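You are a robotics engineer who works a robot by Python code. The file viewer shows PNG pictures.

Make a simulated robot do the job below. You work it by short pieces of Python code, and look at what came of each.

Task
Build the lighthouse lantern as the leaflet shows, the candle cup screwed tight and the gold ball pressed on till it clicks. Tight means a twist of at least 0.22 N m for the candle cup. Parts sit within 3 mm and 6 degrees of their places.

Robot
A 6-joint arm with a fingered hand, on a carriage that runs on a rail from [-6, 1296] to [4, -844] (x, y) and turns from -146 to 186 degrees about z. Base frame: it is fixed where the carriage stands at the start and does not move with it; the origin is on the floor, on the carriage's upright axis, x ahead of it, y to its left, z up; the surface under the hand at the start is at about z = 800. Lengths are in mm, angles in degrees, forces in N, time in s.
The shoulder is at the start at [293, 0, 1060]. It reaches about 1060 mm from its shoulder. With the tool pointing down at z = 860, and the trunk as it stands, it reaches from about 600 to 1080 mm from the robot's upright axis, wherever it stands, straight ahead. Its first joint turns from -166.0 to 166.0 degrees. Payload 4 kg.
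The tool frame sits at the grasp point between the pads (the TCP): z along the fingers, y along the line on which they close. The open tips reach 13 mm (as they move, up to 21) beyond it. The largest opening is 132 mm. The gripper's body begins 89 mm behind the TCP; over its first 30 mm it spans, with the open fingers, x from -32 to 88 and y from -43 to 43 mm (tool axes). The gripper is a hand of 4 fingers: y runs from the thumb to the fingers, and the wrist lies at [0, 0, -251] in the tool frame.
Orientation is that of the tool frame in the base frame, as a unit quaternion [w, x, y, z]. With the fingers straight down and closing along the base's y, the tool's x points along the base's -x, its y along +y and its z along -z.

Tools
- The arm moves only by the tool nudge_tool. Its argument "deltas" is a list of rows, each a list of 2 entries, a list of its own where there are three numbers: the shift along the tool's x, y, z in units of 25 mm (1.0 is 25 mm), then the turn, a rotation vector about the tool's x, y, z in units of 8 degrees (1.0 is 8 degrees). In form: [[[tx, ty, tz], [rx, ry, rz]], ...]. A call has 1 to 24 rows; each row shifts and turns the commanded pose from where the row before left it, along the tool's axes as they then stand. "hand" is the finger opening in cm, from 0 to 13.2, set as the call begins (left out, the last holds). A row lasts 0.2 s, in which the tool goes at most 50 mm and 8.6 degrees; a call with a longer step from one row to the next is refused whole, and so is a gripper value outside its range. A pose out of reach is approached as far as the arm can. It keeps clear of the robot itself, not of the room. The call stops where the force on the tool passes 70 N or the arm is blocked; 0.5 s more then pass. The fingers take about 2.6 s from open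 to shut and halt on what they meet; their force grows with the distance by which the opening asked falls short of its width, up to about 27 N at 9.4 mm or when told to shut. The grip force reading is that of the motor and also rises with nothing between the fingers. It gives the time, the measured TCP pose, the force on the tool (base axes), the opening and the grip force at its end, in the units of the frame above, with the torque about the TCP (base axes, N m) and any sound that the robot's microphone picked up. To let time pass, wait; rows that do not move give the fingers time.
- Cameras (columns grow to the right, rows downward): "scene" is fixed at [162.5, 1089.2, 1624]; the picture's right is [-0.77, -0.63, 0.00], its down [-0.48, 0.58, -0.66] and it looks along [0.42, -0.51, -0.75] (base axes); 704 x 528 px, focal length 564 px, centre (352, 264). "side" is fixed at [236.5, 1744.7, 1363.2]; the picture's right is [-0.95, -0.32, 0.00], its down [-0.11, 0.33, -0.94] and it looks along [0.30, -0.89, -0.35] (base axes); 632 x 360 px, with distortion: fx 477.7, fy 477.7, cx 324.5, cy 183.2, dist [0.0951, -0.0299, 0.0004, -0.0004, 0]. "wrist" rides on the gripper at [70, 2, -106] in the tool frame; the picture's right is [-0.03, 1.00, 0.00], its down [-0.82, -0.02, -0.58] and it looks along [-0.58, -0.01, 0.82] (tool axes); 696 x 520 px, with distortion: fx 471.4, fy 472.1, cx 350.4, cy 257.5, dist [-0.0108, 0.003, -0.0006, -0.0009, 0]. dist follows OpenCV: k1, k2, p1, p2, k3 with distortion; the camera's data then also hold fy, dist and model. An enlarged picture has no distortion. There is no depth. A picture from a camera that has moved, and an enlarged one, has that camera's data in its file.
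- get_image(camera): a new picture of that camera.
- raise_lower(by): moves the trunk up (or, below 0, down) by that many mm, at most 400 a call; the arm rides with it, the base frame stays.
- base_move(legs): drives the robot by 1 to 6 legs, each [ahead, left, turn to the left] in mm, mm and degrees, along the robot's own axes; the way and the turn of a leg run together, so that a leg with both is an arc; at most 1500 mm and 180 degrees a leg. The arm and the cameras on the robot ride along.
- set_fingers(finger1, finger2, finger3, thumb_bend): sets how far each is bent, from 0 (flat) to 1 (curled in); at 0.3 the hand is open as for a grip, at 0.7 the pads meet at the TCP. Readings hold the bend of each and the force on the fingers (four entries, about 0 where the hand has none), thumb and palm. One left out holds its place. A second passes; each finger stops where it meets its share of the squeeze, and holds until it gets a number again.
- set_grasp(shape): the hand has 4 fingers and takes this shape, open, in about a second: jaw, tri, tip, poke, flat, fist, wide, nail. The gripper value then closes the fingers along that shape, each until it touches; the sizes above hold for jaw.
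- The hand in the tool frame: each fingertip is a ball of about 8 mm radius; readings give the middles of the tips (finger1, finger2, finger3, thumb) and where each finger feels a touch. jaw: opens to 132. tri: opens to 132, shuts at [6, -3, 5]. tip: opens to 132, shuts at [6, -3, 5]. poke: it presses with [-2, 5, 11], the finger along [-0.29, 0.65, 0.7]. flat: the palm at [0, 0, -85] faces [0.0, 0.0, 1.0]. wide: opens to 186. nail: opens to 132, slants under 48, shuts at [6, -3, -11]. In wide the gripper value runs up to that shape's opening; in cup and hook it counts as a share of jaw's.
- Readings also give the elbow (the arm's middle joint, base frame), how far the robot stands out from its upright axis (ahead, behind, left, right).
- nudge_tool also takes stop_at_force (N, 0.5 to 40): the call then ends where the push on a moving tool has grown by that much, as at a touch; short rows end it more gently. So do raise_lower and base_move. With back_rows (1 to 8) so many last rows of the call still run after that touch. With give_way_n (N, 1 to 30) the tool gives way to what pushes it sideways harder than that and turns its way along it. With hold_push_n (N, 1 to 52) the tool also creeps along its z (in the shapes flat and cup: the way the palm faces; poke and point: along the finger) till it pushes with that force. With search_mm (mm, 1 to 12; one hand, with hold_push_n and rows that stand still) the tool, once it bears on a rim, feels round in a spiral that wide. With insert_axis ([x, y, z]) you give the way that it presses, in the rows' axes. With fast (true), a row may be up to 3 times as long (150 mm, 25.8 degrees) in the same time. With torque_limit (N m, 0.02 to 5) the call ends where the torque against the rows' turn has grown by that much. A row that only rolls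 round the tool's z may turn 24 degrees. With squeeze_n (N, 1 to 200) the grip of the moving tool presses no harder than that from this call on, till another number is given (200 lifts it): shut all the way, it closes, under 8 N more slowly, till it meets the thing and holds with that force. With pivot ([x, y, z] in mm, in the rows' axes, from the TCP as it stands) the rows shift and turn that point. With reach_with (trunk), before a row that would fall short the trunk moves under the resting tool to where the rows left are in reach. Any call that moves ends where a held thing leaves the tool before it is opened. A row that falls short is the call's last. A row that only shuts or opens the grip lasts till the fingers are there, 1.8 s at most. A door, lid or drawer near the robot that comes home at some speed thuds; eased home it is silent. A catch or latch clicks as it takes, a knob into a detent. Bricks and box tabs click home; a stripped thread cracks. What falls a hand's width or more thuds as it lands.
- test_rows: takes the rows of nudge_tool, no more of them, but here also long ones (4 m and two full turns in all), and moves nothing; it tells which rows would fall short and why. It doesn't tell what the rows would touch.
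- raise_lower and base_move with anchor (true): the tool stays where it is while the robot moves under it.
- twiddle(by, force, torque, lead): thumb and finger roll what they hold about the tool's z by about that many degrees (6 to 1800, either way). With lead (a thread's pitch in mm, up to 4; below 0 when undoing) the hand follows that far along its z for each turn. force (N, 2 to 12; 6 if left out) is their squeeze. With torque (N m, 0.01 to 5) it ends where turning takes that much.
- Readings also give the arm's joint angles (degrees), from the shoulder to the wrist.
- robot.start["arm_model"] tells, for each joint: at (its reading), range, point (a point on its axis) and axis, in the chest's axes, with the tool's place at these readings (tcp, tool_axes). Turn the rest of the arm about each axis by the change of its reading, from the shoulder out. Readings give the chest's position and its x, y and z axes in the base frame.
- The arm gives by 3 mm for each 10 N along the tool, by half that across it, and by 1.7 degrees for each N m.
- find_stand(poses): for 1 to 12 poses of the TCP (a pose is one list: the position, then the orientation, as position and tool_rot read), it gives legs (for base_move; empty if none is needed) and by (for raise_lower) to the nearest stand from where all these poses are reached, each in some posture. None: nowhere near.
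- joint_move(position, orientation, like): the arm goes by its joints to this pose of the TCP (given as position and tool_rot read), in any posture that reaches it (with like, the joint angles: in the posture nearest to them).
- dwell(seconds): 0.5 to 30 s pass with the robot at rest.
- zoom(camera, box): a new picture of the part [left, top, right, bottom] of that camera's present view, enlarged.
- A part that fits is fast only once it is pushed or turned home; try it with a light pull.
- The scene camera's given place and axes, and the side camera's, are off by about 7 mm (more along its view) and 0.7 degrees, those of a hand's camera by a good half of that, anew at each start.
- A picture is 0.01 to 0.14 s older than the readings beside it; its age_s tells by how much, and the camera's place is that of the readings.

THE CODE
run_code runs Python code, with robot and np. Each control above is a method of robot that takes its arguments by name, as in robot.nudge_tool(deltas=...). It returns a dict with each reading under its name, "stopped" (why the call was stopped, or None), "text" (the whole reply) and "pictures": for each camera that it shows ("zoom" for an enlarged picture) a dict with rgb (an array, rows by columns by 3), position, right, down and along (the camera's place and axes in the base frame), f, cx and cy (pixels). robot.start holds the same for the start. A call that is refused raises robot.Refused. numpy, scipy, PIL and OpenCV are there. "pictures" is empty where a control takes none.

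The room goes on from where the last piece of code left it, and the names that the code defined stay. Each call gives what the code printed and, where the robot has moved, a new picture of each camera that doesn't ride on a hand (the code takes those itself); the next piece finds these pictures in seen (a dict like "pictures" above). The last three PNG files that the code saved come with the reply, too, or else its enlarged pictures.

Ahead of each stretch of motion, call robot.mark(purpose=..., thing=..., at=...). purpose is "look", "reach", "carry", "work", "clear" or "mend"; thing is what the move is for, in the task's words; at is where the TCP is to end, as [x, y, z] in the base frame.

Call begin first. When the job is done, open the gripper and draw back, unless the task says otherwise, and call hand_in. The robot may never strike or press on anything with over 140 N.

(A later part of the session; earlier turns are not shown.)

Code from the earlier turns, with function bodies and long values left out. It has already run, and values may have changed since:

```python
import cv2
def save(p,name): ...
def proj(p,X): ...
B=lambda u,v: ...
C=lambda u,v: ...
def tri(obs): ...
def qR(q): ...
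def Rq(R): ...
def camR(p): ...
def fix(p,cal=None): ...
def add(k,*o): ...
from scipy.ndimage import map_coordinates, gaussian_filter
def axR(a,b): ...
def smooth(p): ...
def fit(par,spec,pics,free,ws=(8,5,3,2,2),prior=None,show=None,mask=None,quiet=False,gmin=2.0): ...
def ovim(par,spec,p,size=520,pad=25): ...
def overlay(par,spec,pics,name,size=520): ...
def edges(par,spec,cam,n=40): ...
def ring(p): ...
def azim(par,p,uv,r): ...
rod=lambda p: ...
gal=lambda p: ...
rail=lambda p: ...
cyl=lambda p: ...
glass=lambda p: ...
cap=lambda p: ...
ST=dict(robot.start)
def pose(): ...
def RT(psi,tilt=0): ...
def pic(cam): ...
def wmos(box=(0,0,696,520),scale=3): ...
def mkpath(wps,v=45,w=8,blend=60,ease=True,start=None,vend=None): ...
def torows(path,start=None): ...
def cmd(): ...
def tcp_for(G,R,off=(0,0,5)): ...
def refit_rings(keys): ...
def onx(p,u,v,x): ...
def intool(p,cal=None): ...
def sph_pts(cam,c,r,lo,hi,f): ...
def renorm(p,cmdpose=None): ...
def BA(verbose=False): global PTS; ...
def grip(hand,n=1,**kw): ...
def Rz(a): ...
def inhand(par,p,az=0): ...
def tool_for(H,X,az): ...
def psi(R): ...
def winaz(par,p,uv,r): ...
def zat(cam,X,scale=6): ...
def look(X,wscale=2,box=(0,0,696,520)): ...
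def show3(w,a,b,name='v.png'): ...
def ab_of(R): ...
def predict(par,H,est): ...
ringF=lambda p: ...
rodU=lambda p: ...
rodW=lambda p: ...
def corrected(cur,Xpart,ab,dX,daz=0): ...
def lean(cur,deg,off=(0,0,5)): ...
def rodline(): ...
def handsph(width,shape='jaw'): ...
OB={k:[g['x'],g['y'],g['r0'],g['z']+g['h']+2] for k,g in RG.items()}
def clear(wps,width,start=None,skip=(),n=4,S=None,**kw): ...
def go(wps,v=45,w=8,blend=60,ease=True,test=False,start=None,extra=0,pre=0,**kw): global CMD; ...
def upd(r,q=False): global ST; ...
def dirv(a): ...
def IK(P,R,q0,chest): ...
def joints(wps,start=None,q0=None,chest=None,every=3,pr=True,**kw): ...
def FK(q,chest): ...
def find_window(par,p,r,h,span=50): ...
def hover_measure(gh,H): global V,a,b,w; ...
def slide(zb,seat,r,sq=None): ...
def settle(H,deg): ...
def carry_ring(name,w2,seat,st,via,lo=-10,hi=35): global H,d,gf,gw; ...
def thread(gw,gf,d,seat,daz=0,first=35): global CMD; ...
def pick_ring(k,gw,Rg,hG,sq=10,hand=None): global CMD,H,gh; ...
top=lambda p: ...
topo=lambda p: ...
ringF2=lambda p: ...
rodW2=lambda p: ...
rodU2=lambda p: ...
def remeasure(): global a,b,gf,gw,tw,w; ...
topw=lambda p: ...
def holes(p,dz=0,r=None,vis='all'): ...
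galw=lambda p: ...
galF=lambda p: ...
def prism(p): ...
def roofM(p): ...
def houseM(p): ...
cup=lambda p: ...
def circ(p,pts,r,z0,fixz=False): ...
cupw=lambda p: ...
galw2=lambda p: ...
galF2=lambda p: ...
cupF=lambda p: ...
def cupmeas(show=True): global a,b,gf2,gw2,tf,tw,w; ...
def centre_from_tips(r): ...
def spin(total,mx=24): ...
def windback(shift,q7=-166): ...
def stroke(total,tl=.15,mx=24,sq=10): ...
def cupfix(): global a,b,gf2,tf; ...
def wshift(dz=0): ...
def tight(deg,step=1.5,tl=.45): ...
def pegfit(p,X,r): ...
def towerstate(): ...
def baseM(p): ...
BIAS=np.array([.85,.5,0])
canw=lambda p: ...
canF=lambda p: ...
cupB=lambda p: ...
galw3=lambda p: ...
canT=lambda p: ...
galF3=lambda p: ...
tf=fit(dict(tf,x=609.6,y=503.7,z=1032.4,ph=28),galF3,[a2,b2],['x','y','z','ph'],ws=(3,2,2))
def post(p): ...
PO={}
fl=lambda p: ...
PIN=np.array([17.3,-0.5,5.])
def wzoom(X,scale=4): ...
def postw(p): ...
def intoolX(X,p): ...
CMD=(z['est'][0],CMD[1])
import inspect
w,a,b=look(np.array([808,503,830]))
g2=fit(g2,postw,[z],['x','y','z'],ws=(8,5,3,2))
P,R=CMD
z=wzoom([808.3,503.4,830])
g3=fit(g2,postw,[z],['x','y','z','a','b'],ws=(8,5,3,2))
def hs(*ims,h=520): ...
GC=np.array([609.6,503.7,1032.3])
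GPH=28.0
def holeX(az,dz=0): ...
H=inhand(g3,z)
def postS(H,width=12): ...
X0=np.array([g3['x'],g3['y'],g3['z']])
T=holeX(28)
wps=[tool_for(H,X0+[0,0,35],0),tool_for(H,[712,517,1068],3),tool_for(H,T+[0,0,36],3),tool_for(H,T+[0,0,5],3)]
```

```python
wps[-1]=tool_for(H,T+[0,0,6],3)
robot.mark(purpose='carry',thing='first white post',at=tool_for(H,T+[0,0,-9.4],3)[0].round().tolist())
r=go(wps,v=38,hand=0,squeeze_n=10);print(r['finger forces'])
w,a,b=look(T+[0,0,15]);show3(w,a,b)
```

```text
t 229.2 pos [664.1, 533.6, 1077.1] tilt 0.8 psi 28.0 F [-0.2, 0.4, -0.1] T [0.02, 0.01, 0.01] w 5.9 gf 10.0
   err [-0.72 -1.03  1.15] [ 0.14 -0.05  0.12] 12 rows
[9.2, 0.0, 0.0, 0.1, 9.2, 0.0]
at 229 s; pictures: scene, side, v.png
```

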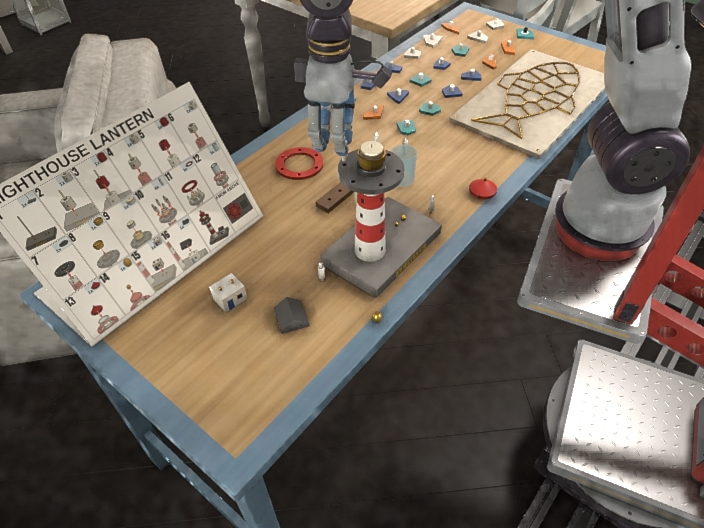

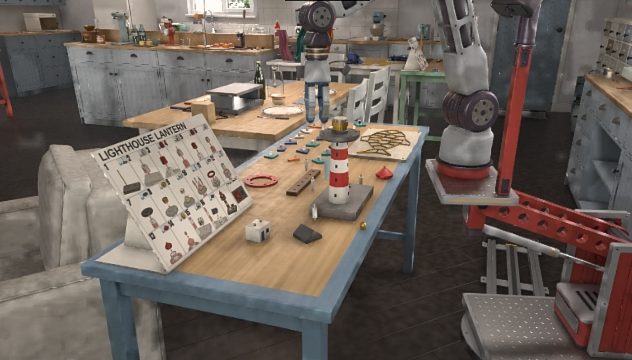

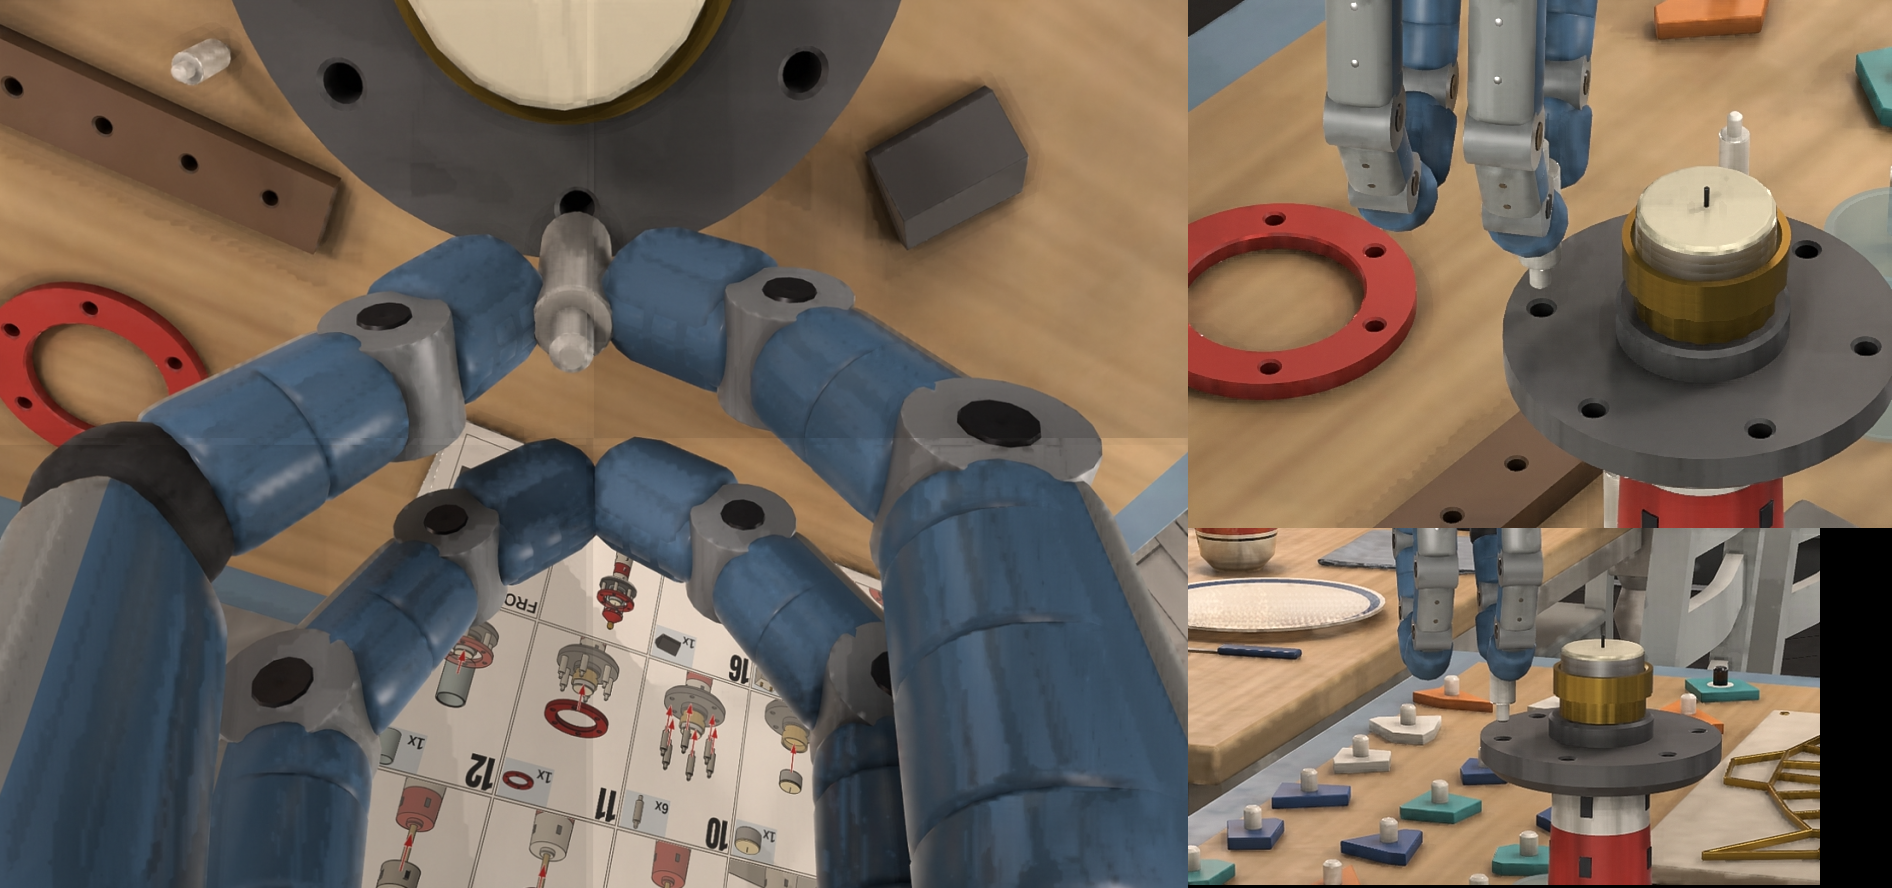

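```python
def hole1(p,azs,dz=-1.09,r=3.33,vis='all'):return [('c',dz,r,vis,46*np.cos(np.radians(p['ph']-GPH+A)),46*np.sin(np.radians(p['ph']-GPH+A))) for A in azs]
def meas_post(H,az,nb,w,a,b,rim=True):
    gp=predict(g3,H,w['est']);z=wzoom([gp['x'],gp['y'],gp['z']+25]);gp=predict(g3,H,z['est'])
    gp=fit(gp,postw,[z],['x','y','z','a','b'],ws=(6,4,3,2));Hn=inhand(gp,z);gp=predict(gp,Hn,w['est'])
    sp=lambda p:hole1(p,nb)+([('c',0,p['R'],(90,145)),('c',0,p['R'],(-145,-90))] if rim else [])
    spec=lambda p:hole1(p,nb)+[('l',np.r_[p['R']*dirv(az+s*d)[:2],0],np.r_[p['R']*dirv(az+s*(d+5))[:2],0]) for s in(1,-1) for d in(30,40,50,60,70)]
    gg=fit(dict(tf,z=1032.3),spec,[w],['x','y','z','ph'],ws=(12,8,5,3,2))
    hx=np.array([gg['x'],gg['y'],gg['z']])+46*dirv(az+gg['ph']-GPH)
    X=np.array([gp['x'],gp['y'],gp['z']])
    print('wrist: hole-post',(hx-X).round(2),'tilt',round(gp['a'],1),round(gp['b'],1),'H',Hn[0])
    return gp,gg,Hn,hx,X,z,spec
gp,gg,Hn,hx,X,z,spec=meas_post(H,28,[-32,88],w,a,b)
pegb=lambda p:[('s',1.3,p['rp'],p['h0']-2.5,p['rp']),('c',0,p['rt'],(-60,60)),('c',p['h0'],p['R'],(-70,70)),('s',p['h0'],p['R'],p['h0']+3,p['R'])]
gs=fit(gp,pegb,[a,b],['x','y','z'],ws=(5,3,2));g0=fit(dict(tf),lambda p:[('c',0,p['R'],(-100,100))]+holes(p,-1.09,3.33),[a,b],['x','y','z','ph'],ws=(3,2))
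print('fixed cams',np.array([g0['x'],g0['y'],g0['z']])+46*dirv(g0['ph'])-[gs['x'],gs['y'],gs['z']])
save(hs(ovim(gp,postw,z),ovim(gg,spec,w),ovim(gs,pegb,a),ovim(gs,pegb,b),h=480),'o.png')
```

```text
{'x': 650.55, 'y': 525.16, 'z': 1040.02, 'a': 0.48, 'b': 0.04} med 0.15 n [85]
{'x': 610.11, 'y': 503.66, 'z': 1031.14, 'ph': 27.81} med 0.13 n [152]
wrist: hole-post [ 0.24 -0.04 -8.88] tilt 0.5 0.0 H [17.19 -1.76 36.53]
{'x': 651.22, 'y': 524.58, 'z': 1039.48} med 0.52 n [56, 56]
{'x': 610.03, 'y': 503.06, 'z': 1031.56, 'ph': 28.0} med 0.44 n [105, 70]
fixed cams [-0.58  0.08 -7.92]
at 229 s; pictures: o.png
```

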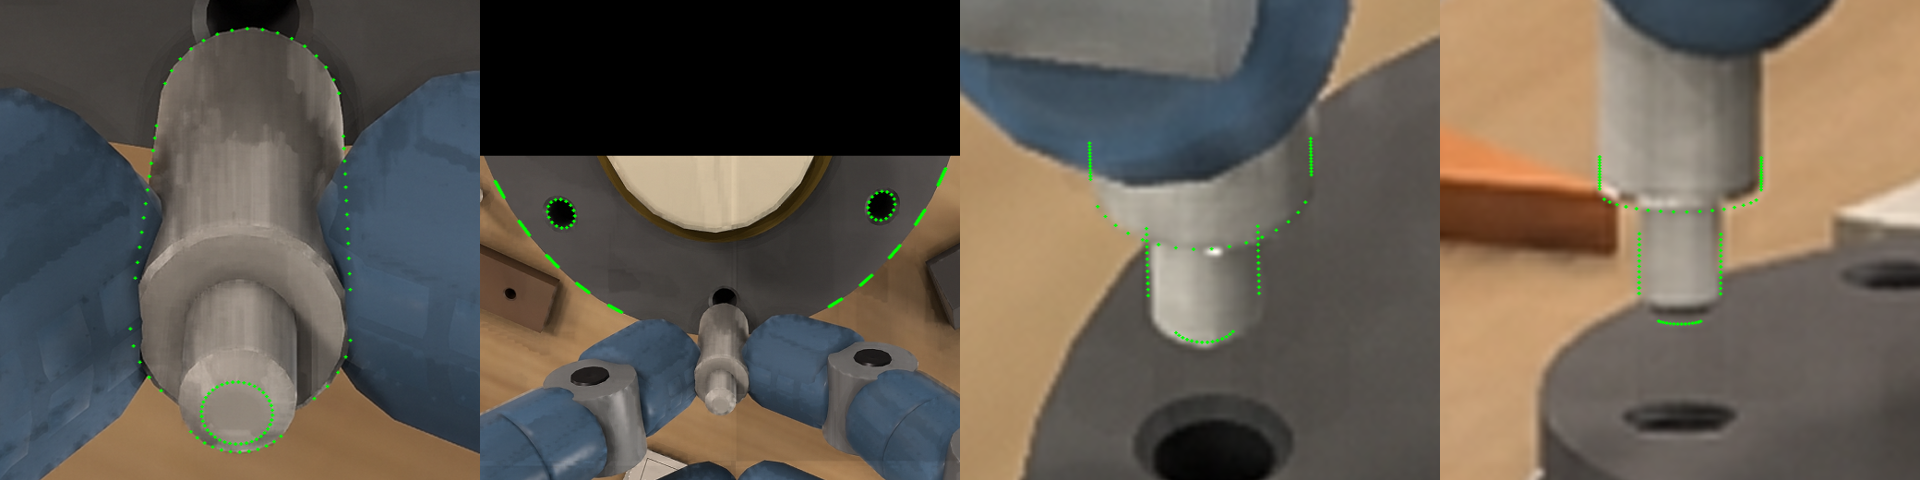

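```python
P,R=CMD
r=go([(P+[-0.1,0,-19.5],R)],v=4,ease=False,stop_at_force=3);print(r['stopped'],r['finger forces'])
w,a,b=look(T+[0,0,15]);show3(w,a,b)
```

```text
t 231.0 pos [663.5, 535.6, 1060.8] tilt 0.8 psi 28.0 F [-0.4, -0.5, 1.5] T [-0.05, -0.01, 0.04] w 6.0 gf 9.9
    ["stopped in row 5: the force on the tool changed by as much as was asked; the commanded pose now lies on the row's line, as far along as the tool got"]
stopped in row 5: the force on the tool changed by as much as was asked; the commanded pose now lies on the row's line, as far along as the tool got [9.6, 0.0, 0.0, 0.1, 10.5, 0.0]
at 231 s; pictures: scene, side, v.png
```

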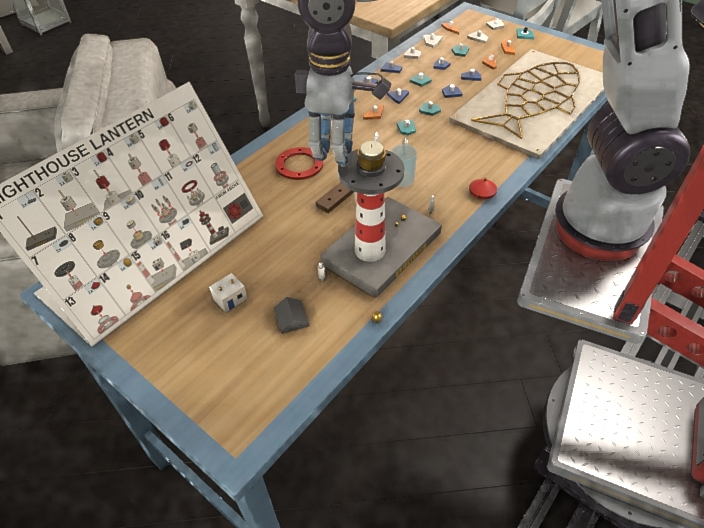

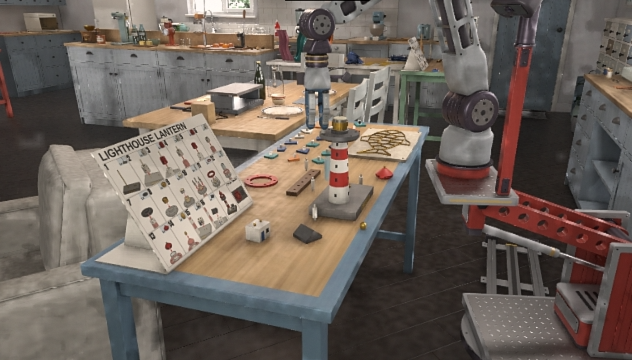

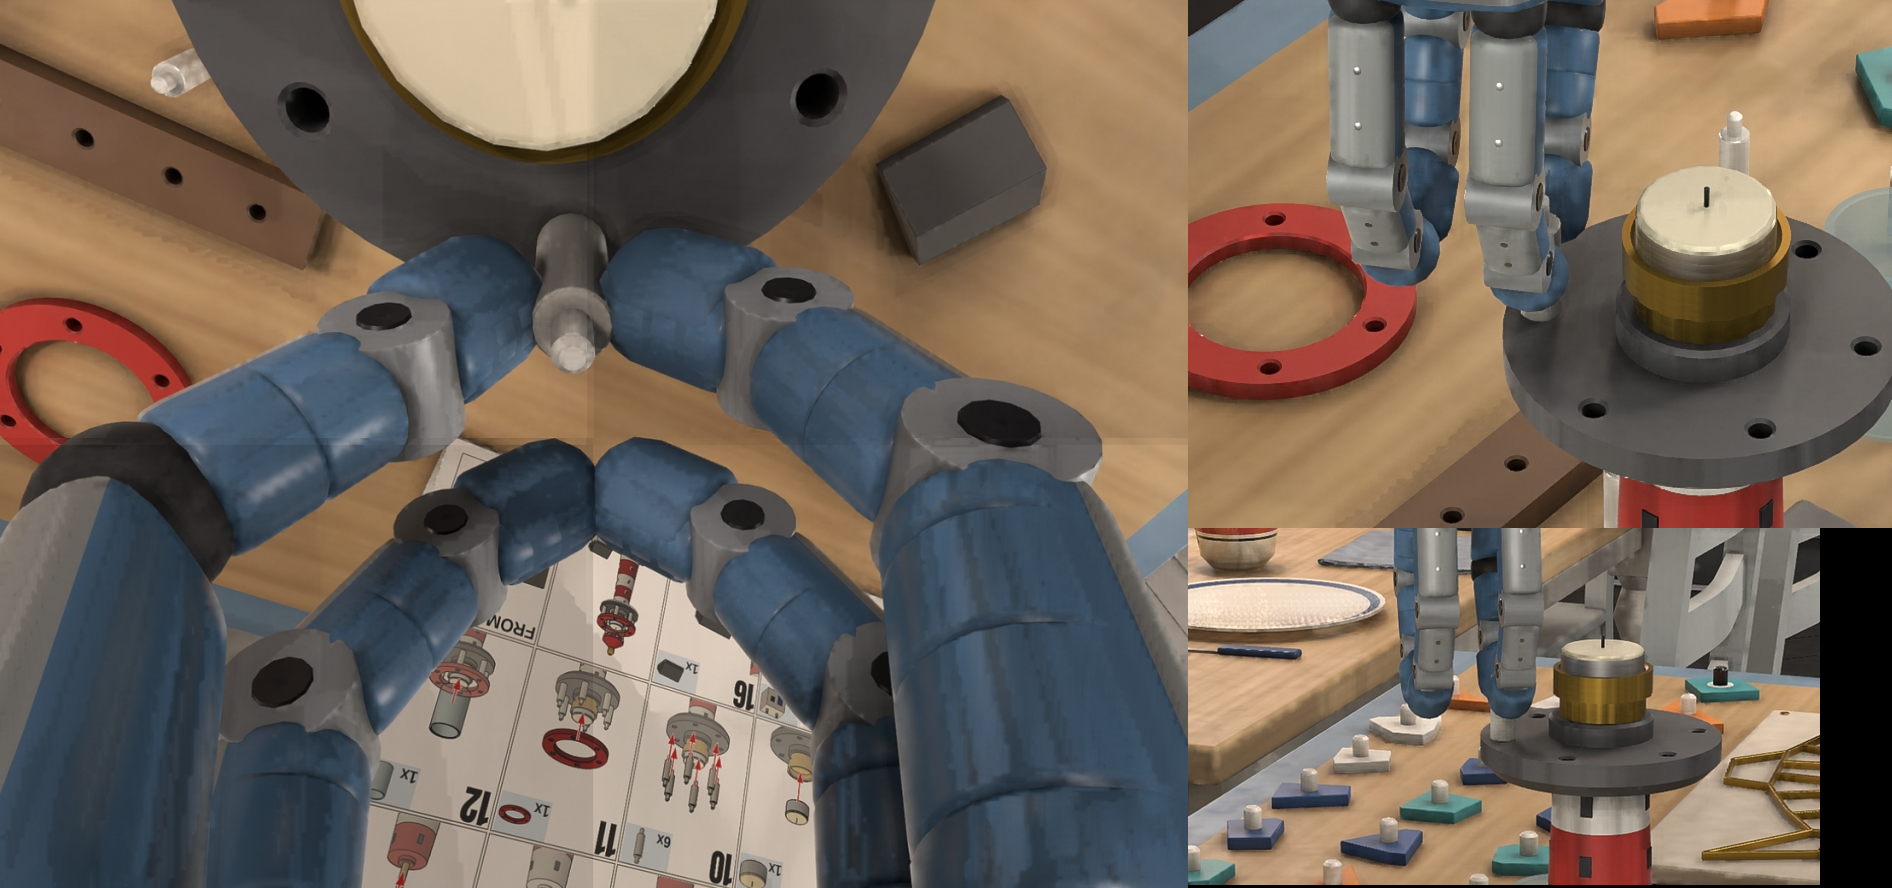

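```python
gp,gg,Hn,hx,X,z,spec=meas_post(Hn,28,[-32,88],w,a,b)
OB['q28']=[*holeX(28)[:2],6,1071,1032]
def pinch_pose(xy,ps,tilt=0,dz=0):
    R=RT(ps,tilt);return np.array([xy[0],xy[1],801+31+dz])-R@(PIN+BIAS*0),R
p5=[PO['p5']['x'],PO['p5']['y']]
P,R=CMD
for tl in(0,-8,-12):
    wps=[(P+[0,0,34],R,15),(np.array([700,625,1075]),RT(85,tl/2)),pinch_pose(np.array(p5)+[8,16],122,tl,120),pinch_pose(p5,122,tl,32)]
    print(tl);clear(wps+[pinch_pose(p5,122,tl,0)],26,skip=('q28','p5'),n=5);joints(wps)
print(go(wps,test=True))
```

```text
{'x': 650.01, 'y': 525.75, 'z': 1024.25, 'a': -0.89, 'b': -0.85} med 0.13 n [87]
{'x': 609.7, 'y': 503.85, 'z': 1032.55, 'ph': 28.0} med 0.15 n [146]
wrist: hole-post [ 0.31 -0.3   8.3 ] tilt -0.9 -0.9 H [16.94 -2.81 36.41]
0
  clear gal (12.5, [641.0, 619.0, 885.0], [22.0, 32.0, -130.0])
  clear cupT (15.7, [664.0, 536.0, 1067.0], [18.0, -21.0, 5.0])
  clear candle (19.7, [664.0, 536.0, 1067.0], [18.0, -21.0, 5.0])
  clear boss (20.6, [664.0, 536.0, 1067.0], [18.0, -21.0, 5.0])
  clear roof02 (21.4, [639.0, 616.0, 837.0], [-18.0, -21.0, 5.0])
 min [ -34.   14.    0.   89.    0.   39. -164.    0.] max [-25.  34.   0. 107.   1.  67. -78.   0.] step [0. 2. 0. 2. 0. 3. 4.] end [ -34.   34.    0.  107.    0.   39. -164.]
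-8
  clear gal (15.4, [641.0, 620.0, 888.0], [75.0, 2.0, -112.0])
  clear cupT (15.7, [664.0, 536.0, 1067.0], [18.0, -21.0, 5.0])
  clear table (16.6, [639.0, 616.0, 835.0], [-18.0, 21.0, 5.0])
  clear candle (19.7, [664.0, 536.0, 1067.0], [18.0, -21.0, 5.0])
  clear roof02 (20.1, [639.0, 616.0, 835.0], [-18.0, -21.0, 5.0])
 min [ -37.   14.    0.   86.  -11.   43. -153.    0.] max [-25.  36.   0. 105.   1.  71. -78.   0.] step [1. 2. 0. 2. 1. 3. 3.] end [ -37.   36.    0.  105.  -11.   43. -152.]
-12
  clear table (14.2, [639.0, 616.0, 833.0], [-18.0, 21.0, 5.0])
  clear cupT (15.7, [664.0, 536.0, 1067.0], [18.0, -21.0, 5.0])
  clear gal (17.7, [641.0, 620.0, 887.0], [75.0, 2.0, -112.0])
  clear roof02 (19.5, [639.0, 616.0, 833.0], [-18.0, -24.0, -2.0])
  clear candle (19.7, [664.0, 536.0, 1067.0], [18.0, -21.0, 5.0])
 min [ -39.   14.    0.   85.  -16.   45. -148.    0.] max [-25.  37.   0. 104.   1.  73. -78.   0.] step [1. 2. 0. 2. 1. 3. 3.] end [ -39.   37.    0.  104.  -16.   45. -146.]
16 rows: every row is in reach
at 231 s; pictures: scene, side, 873_zoom.png
```

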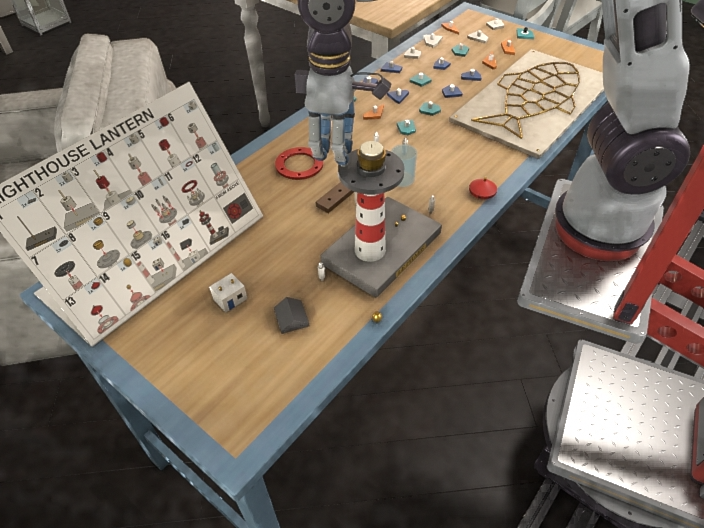

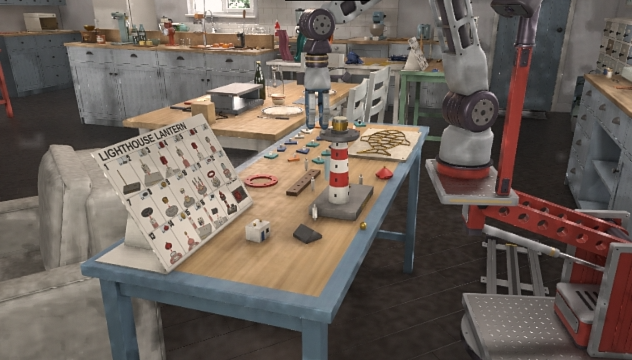

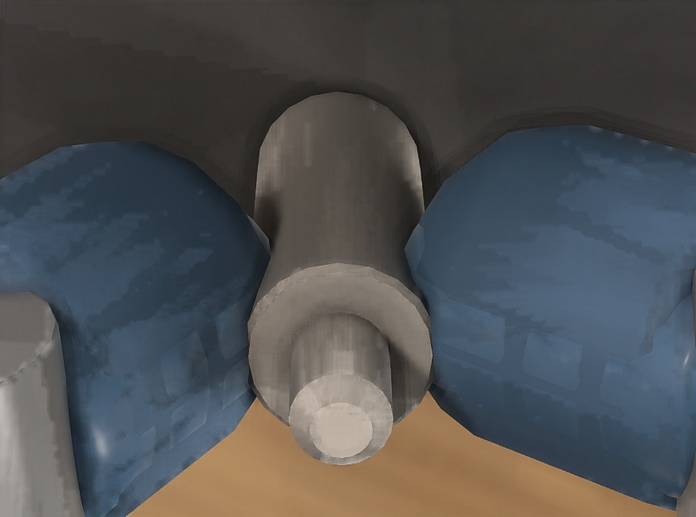

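```python
tl=-7
wps=[(P+[0,0,36],R,15),(np.array([700,625,1075]),RT(85,tl/2)),pinch_pose(np.array(p5)+[8,16],122,tl,120),pinch_pose(p5,122,tl,32)]
robot.mark(purpose='clear',thing='first white post',at=(P+[0,0,36]).round().tolist())
r=grip(2.6)
robot.mark(purpose='reach',thing='second white post',at=pinch_pose(p5,122,tl,0)[0].round().tolist())
r=go(wps,v=40)
def meas_table_post(xy,show=True):
    z=wzoom([xy[0],xy[1],826]);g=fit(dict(g2,x=xy[0],y=xy[1],z=801.3,a=0,b=0),postw,[z],['x','y'],ws=(24,16,10,6));g=fit(g,postw,[z],['x','y','z'],ws=(6,4,3,2))
    print('pinch pt in tool',intoolX([g['x'],g['y'],g['z']+31],z))
    if show:save(hs(z['rgb'],ovim(g,postw,z),zat('scene',holeX(28))['rgb']),'o.png')
    return g,z
g,z=meas_table_post(p5)
```

```text
t 232.6 pos [664.8, 536.8, 1060.5] tilt 0.8 psi 27.9 F [0.3, 0.0, 0.6] T [-0.03, 0.04, 0.03] w 26.4 gf 0.0
    ['mean force: [0.17, -0.19, 0.12]']
    [0.0, 0.0, 0.0, 0.0, 0.0, 0.1] [[17.8, 21.1, 5.4], [-18.1, 21.0, 5.1], [-18.0, -20.8, 5.2], [17.4, -21.1, 4.7]]
t 236.2 pos [639.9, 616.8, 866.1] tilt 6.7 psi 122.1 F [0.7, -0.1, -0.1] T [-0.05, 0.0, -0.01] w 25.5 gf 0.0
   err [ 0.85  0.79 -0.75] [0.29 0.16 0.15] 16 rows
{'x': 647.61, 'y': 602.94} med 0.23 n [98]
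{'x': 647.68, 'y': 602.78, 'z': 801.84} med 0.16 n [99]
pinch pt in tool [12.32  0.45 34.51]
at 236 s; pictures: scene, side, o.png
```

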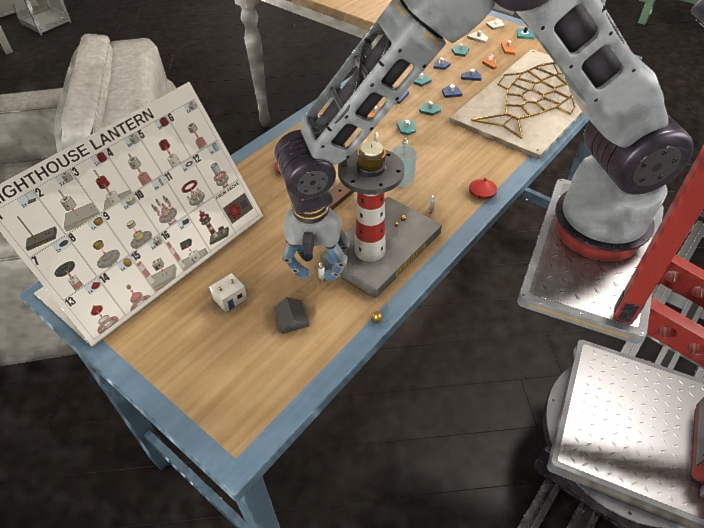

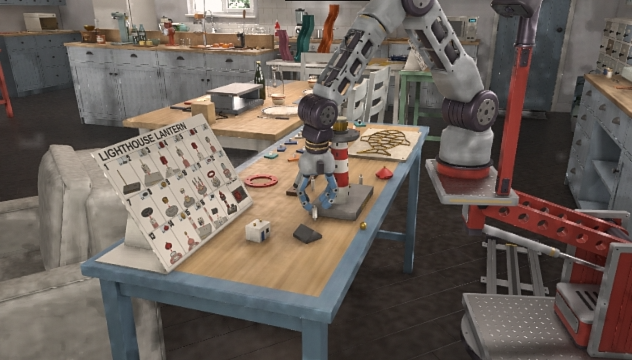

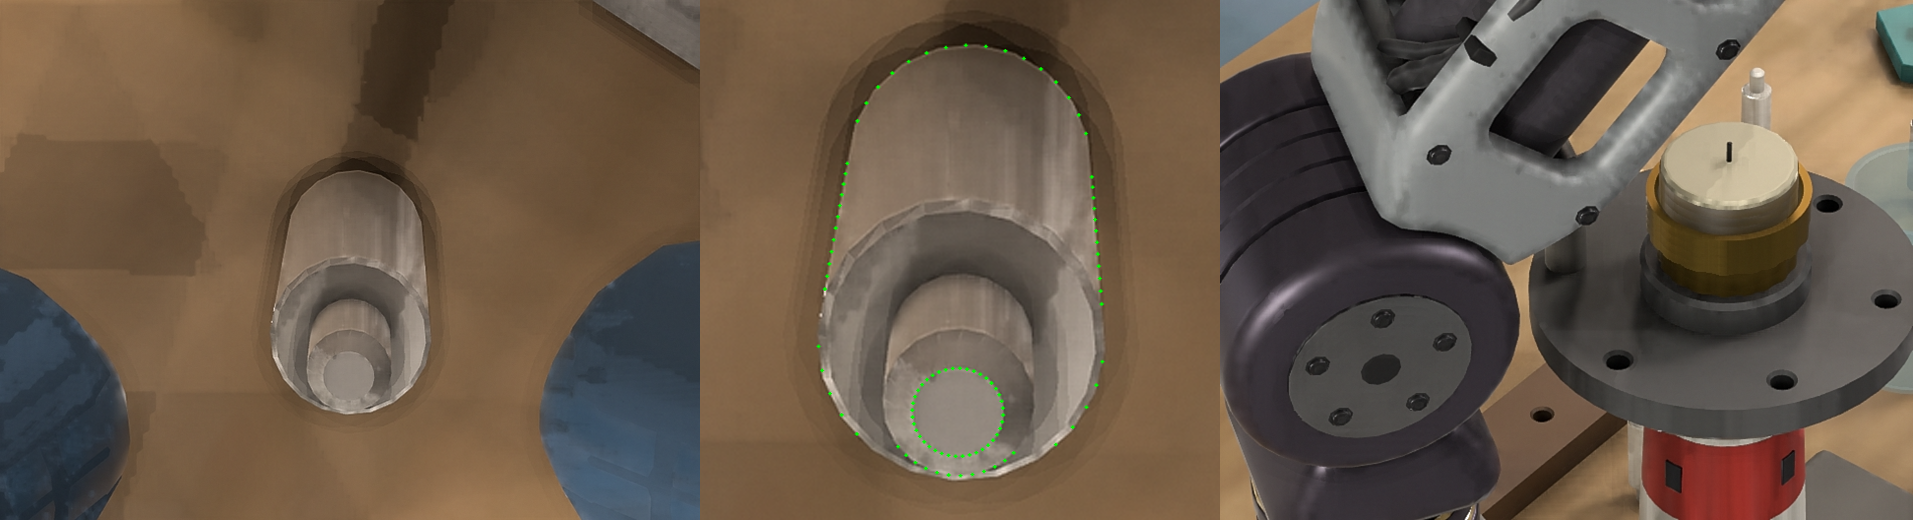

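```python
PIN=np.array([17.3,-0.7,5.3])
def down_to_post(g,z):
    P,R=CMD;d=intoolX([g['x'],g['y'],g['z']+31],z)-PIN;dw=z['est'][1]@d
    go([(P+[dw[0],dw[1],dw[2]*.35],R,8),(P+dw,R)],v=14)
    return meas_table_post([g['x'],g['y']])
g,z=down_to_post(g,z);print(ST['fingertips'])
```

```text
t 237.4 pos [637.7, 618.4, 835.9] tilt 6.7 psi 122.0 F [0.3, -0.5, 0.6] T [-0.01, -0.01, 0.02] w 25.5 gf 0.0
   err [ 0.45  1.66 -1.37] [ 0.29  0.15 -0.01] 4 rows
{'x': 647.77, 'y': 602.89} med 0.43 n [101]
{'x': 647.96, 'y': 602.48, 'z': 802.47} med 0.16 n [100]
pinch pt in tool [18.01 -0.17  5.04]
[[17.8, 21.1, 5.4], [-18.1, 21.0, 5.1], [-18.0, -20.8, 5.2], [17.4, -21.1, 4.7]]
at 237 s; pictures: scene, side, o.png
```

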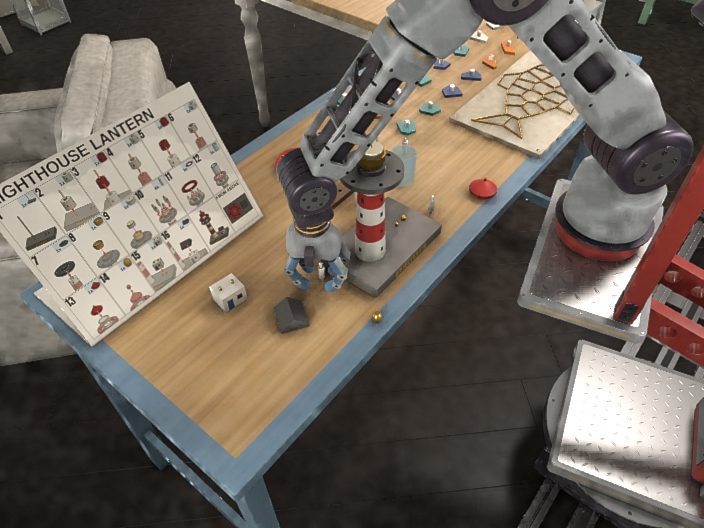

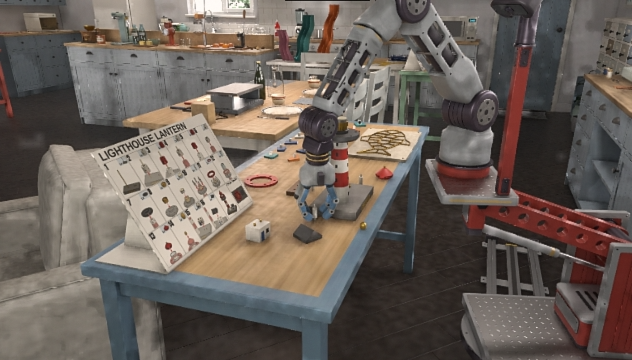

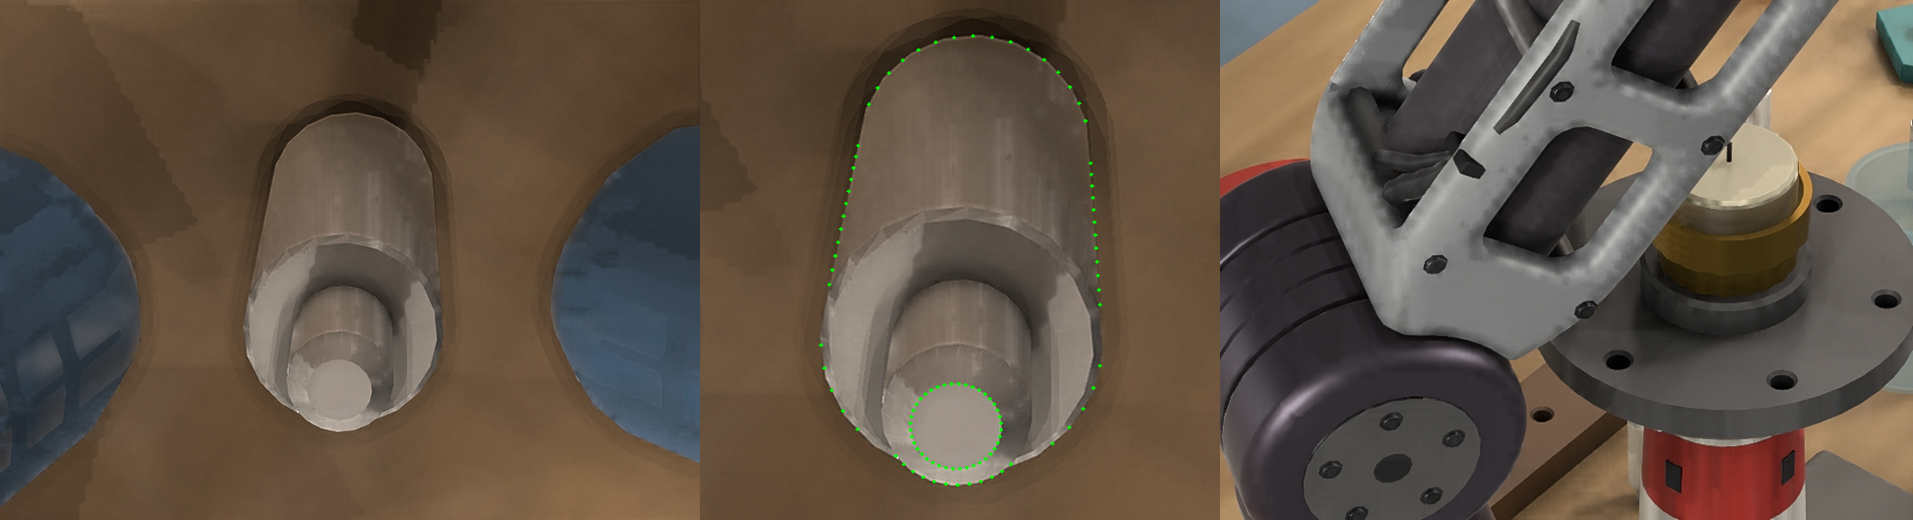

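```python
def pinch(g):
    r=grip(0,squeeze_n=6)
    z=wzoom([g['x'],g['y'],826]);g3=fit(g,postw,[z],['x','y','z','a','b'],ws=(10,6,4,3,2));H=inhand(g3,z);print('H',H[0])
    save(hs(z['rgb'],ovim(g3,postw,z)),'o.png');return g3,H
g3,H=pinch(g);OB.pop('p5',None)
X0=np.array([g3['x'],g3['y'],g3['z']]);T=holeX(148)
wps=[tool_for(H,X0+[0,4,40],0),tool_for(H,[625,612,985],2),tool_for(H,[590,575,1075],4)+(40,),tool_for(H,T+[0,0,36],4),tool_for(H,T+[0,0,6],4)]
clear(wps,12,S=postS(H),n=6);joints(wps);print(go(wps,test=True))
```

```text
t 238.7 pos [637.7, 618.4, 836.1] tilt 6.7 psi 122.0 F [-0.1, -0.2, 0.4] T [0.02, 0.0, 0.04] w 4.9 gf 1.0
    ['mean force: [0.13, 0.1, -0.09]']
    [0.5, 0.0, 0.1, 0.1, 0.6, 0.0] [[17.7, 14.2, 4.8], [-18.1, 8.1, 4.4], [-17.7, -7.8, 4.9], [17.7, -12.3, 5.7]]
{'x': 647.17, 'y': 601.68, 'z': 802.47, 'a': -1.08, 'b': 0.54} med 0.46 n [63]
H [14.63  1.06 35.99]
  clear gal (5.3, [560.0, 543.0, 1073.0], [15.0, 1.0, 33.0])
  clear table (8.2, [637.0, 617.0, 843.0], [15.0, 1.0, 33.0])
  clear cupT (10.8, [560.0, 543.0, 1073.0], [18.0, -14.0, 5.0])
  clear candle (14.4, [560.0, 543.0, 1073.0], [18.0, -14.0, 5.0])
  clear boss (17.5, [560.0, 543.0, 1073.0], [16.0, 1.0, 22.0])
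  clear q28 (19.0, [632.0, 623.0, 914.0], [75.0, 2.0, -112.0])
 min [ -40.    6.    0.  101.  -10.   40. -159.    0.] max [ -37.   36.    0.  114.   -7.   67. -152.    0.] step [1. 3. 0. 4. 1. 3. 1.] end [ -39.    7.    0.  114.   -7.   61. -159.]
10 rows: every row is in reach
at 239 s; pictures: scene, side, o.png
```

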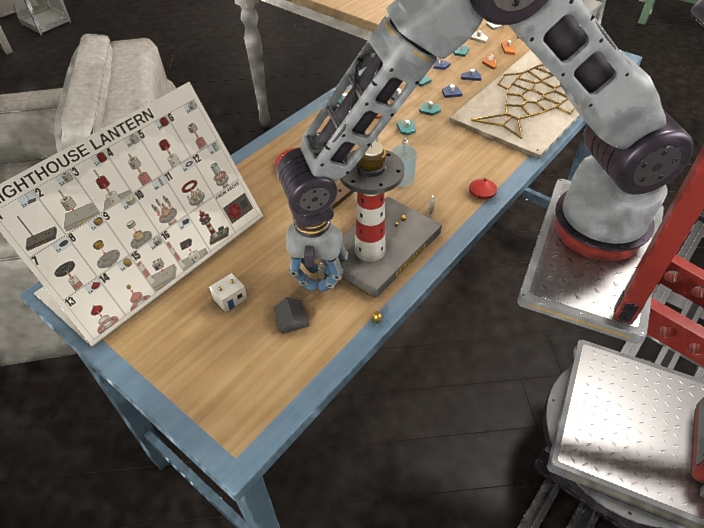

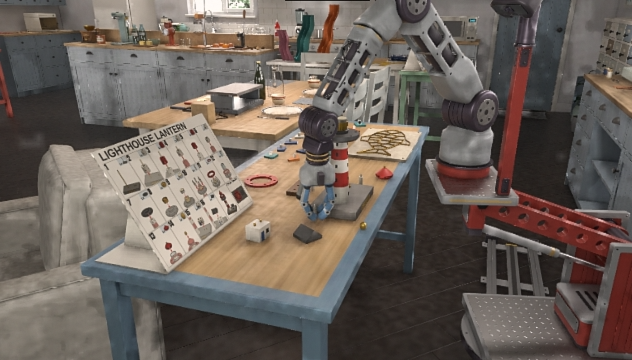

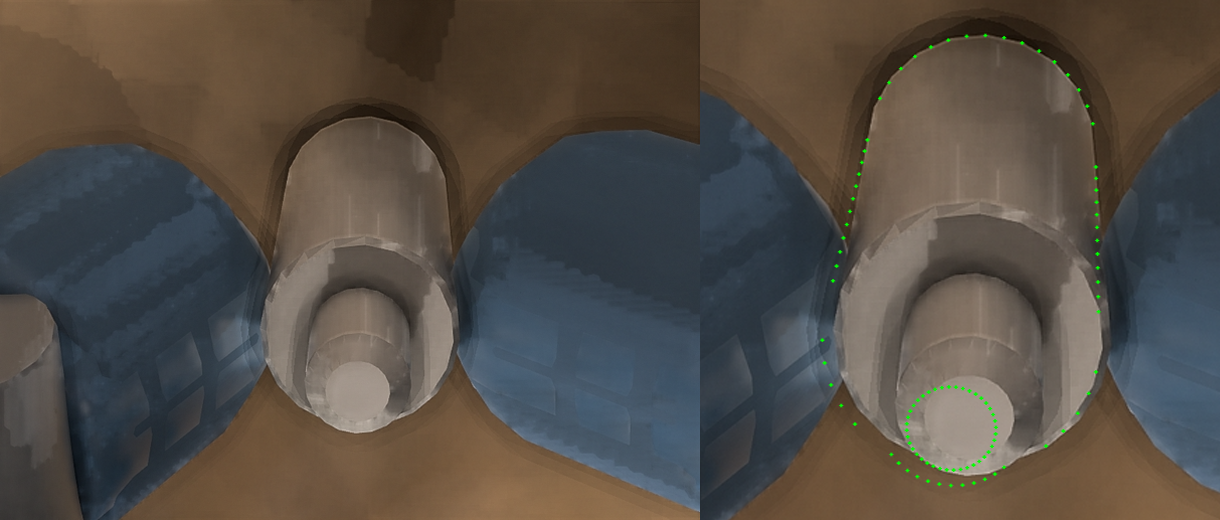

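```python
def escore(par,spec,p):
    f=fix(p);P,Tn=edges(par,spec,f['position']);uv=proj(f,P);t=proj(f,P+.1*Tn)-uv;t/=np.linalg.norm(t,axis=1)[:,None];nn=np.stack([-t[:,1],t[:,0]],1);im=smooth(p)
    def S(q):return np.stack([map_coordinates(im[...,c],[q[:,1],q[:,0]],order=1,mode='nearest') for c in range(3)],-1)
    g=np.linalg.norm(S(uv+1.2*nn)-S(uv-1.2*nn),axis=1);return np.minimum(g,25).mean()
def fitpost(g,z,free=('x','y','z','a','b'),d=0.9):
    R=z['est'][1];out=[]
    for dx,dy in[(0,0),(0,d),(0,-d),(d,0),(-d,0),(d,d),(-d,d),(d,-d),(-d,-d)]:
        s=R@np.array([dx,dy,0]);q=dict(g,x=g['x']+s[0],y=g['y']+s[1])
        q=fit(q,postw,[z],['x','y'],ws=(10,6),quiet=True);q=fit(q,postw,[z],list(free),ws=(6,4,3,2),quiet=True);out.append((escore(q,postw,z),q))
    out.sort(key=lambda t:-t[0]);q=out[0][1];print('scores',[round(o[0],1) for o in out],{k:round(float(q[k]),2) for k in 'xyzab'});return q
z=wzoom([g['x'],g['y'],826]);g3=fitpost(g,z);H=inhand(g3,z);print(H[0]);save(hs(z['rgb'],ovim(g3,postw,z)),'o.png')
```

```text
scores [np.float32(20.7), np.float32(20.7), np.float32(20.7), np.float32(20.7), np.float32(20.7), np.float32(20.7), np.float32(8.8), np.float32(8.5), np.float32(7.9)] {'x': 647.33, 'y': 602.0, 'z': 802.16, 'a': 0.11, 'b': -0.17}
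[14.41  0.76 36.28]
at 239 s; pictures: o.png
```

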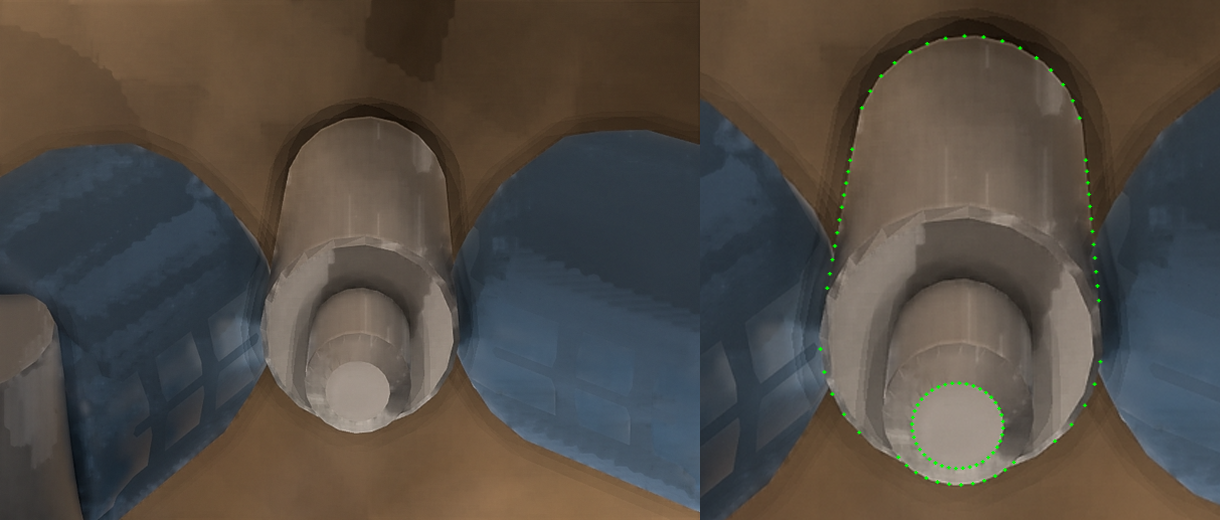

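```python
X0=np.array([g3['x'],g3['y'],g3['z']]);T=holeX(148)
wps=[tool_for(H,X0+[0,4,40],0),tool_for(H,[625,612,985],2),tool_for(H,[590,575,1075],4)+(40,),tool_for(H,T+[0,0,36],4),tool_for(H,T+[0,0,5],4)]
robot.mark(purpose='carry',thing='second white post',at=tool_for(H,T+[0,0,-9],4)[0].round().tolist())
r=go(wps,v=38,pre=2,hand=0,squeeze_n=10);print(r['finger forces'])
def meas_post(H,az,nb,w,rims=(30,40,50,60,70)):
    gp=predict(g3,H,w['est']);z=wzoom([gp['x'],gp['y'],gp['z']+25]);gp=predict(g3,H,z['est'])
    gp=fitpost(gp,z);Hn=inhand(gp,z);gp=predict(gp,Hn,w['est'])
    spec=lambda p:hole1(p,nb)+[('l',np.r_[p['R']*dirv(az+s*d)[:2],0],np.r_[p['R']*dirv(az+s*(d+5))[:2],0]) for s in(1,-1) for d in rims]
    gg=fit(dict(tf,z=1032.3),spec,[w],['x','y'],ws=(20,12,8),quiet=True)
    gg=fit(gg,spec,[w],['x','y','z','ph'],ws=(8,5,3,2),prior={'ph':.3})
    hx=np.array([gg['x'],gg['y'],gg['z']])+46*dirv(az+gg['ph']-GPH)
    X=np.array([gp['x'],gp['y'],gp['z']])
    print('wrist: hole-post',(hx-X).round(2),'tilt',round(gp['a'],1),round(gp['b'],1),'H',Hn[0])
    return gp,gg,Hn,hx,X,z,spec
def hover_check(H,az,nb,**kw):
    w,a,b=look(holeX(az,15));show3(w,a,b)
    gp,gg,Hn,hx,X,z,spec=meas_post(H,az,nb,w,**kw)
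    save(hs(ovim(gp,postw,z),ovim(gg,spec,w,size=800),h=700),'o.png');return gp,gg,Hn,hx,X
gp,gg,Hn,hx,X=hover_check(H,148,[88,208])
```

```text
t 241.9 pos [559.8, 544.7, 1071.6] tilt 6.6 psi 125.8 F [-0.1, 1.2, -0.2] T [0.01, -0.01, 0.03] w 4.3 gf 3.9
   err [-0.51  1.16 -0.04] [ 0.2 -0.1 -0.2] 14 rows
[4.6, 0.0, 0.0, 0.0, 4.6, 0.1]
scores [np.float32(19.8), np.float32(19.8), np.float32(19.8), np.float32(19.8), np.float32(19.8), np.float32(19.8), np.float32(19.8), np.float32(19.8), np.float32(19.8)] {'x': 570.85, 'y': 528.75, 'z': 1037.84, 'a': -0.34, 'b': 0.63}
{'x': 608.44, 'y': 504.76, 'z': 1031.43, 'ph': 28.02} med 0.15 n [125]
wrist: hole-post [-1.42  0.37 -6.41] tilt -0.3 0.6 H [14.84  1.11 35.7 ]
at 242 s; pictures: scene, side, v.png, o.png
```

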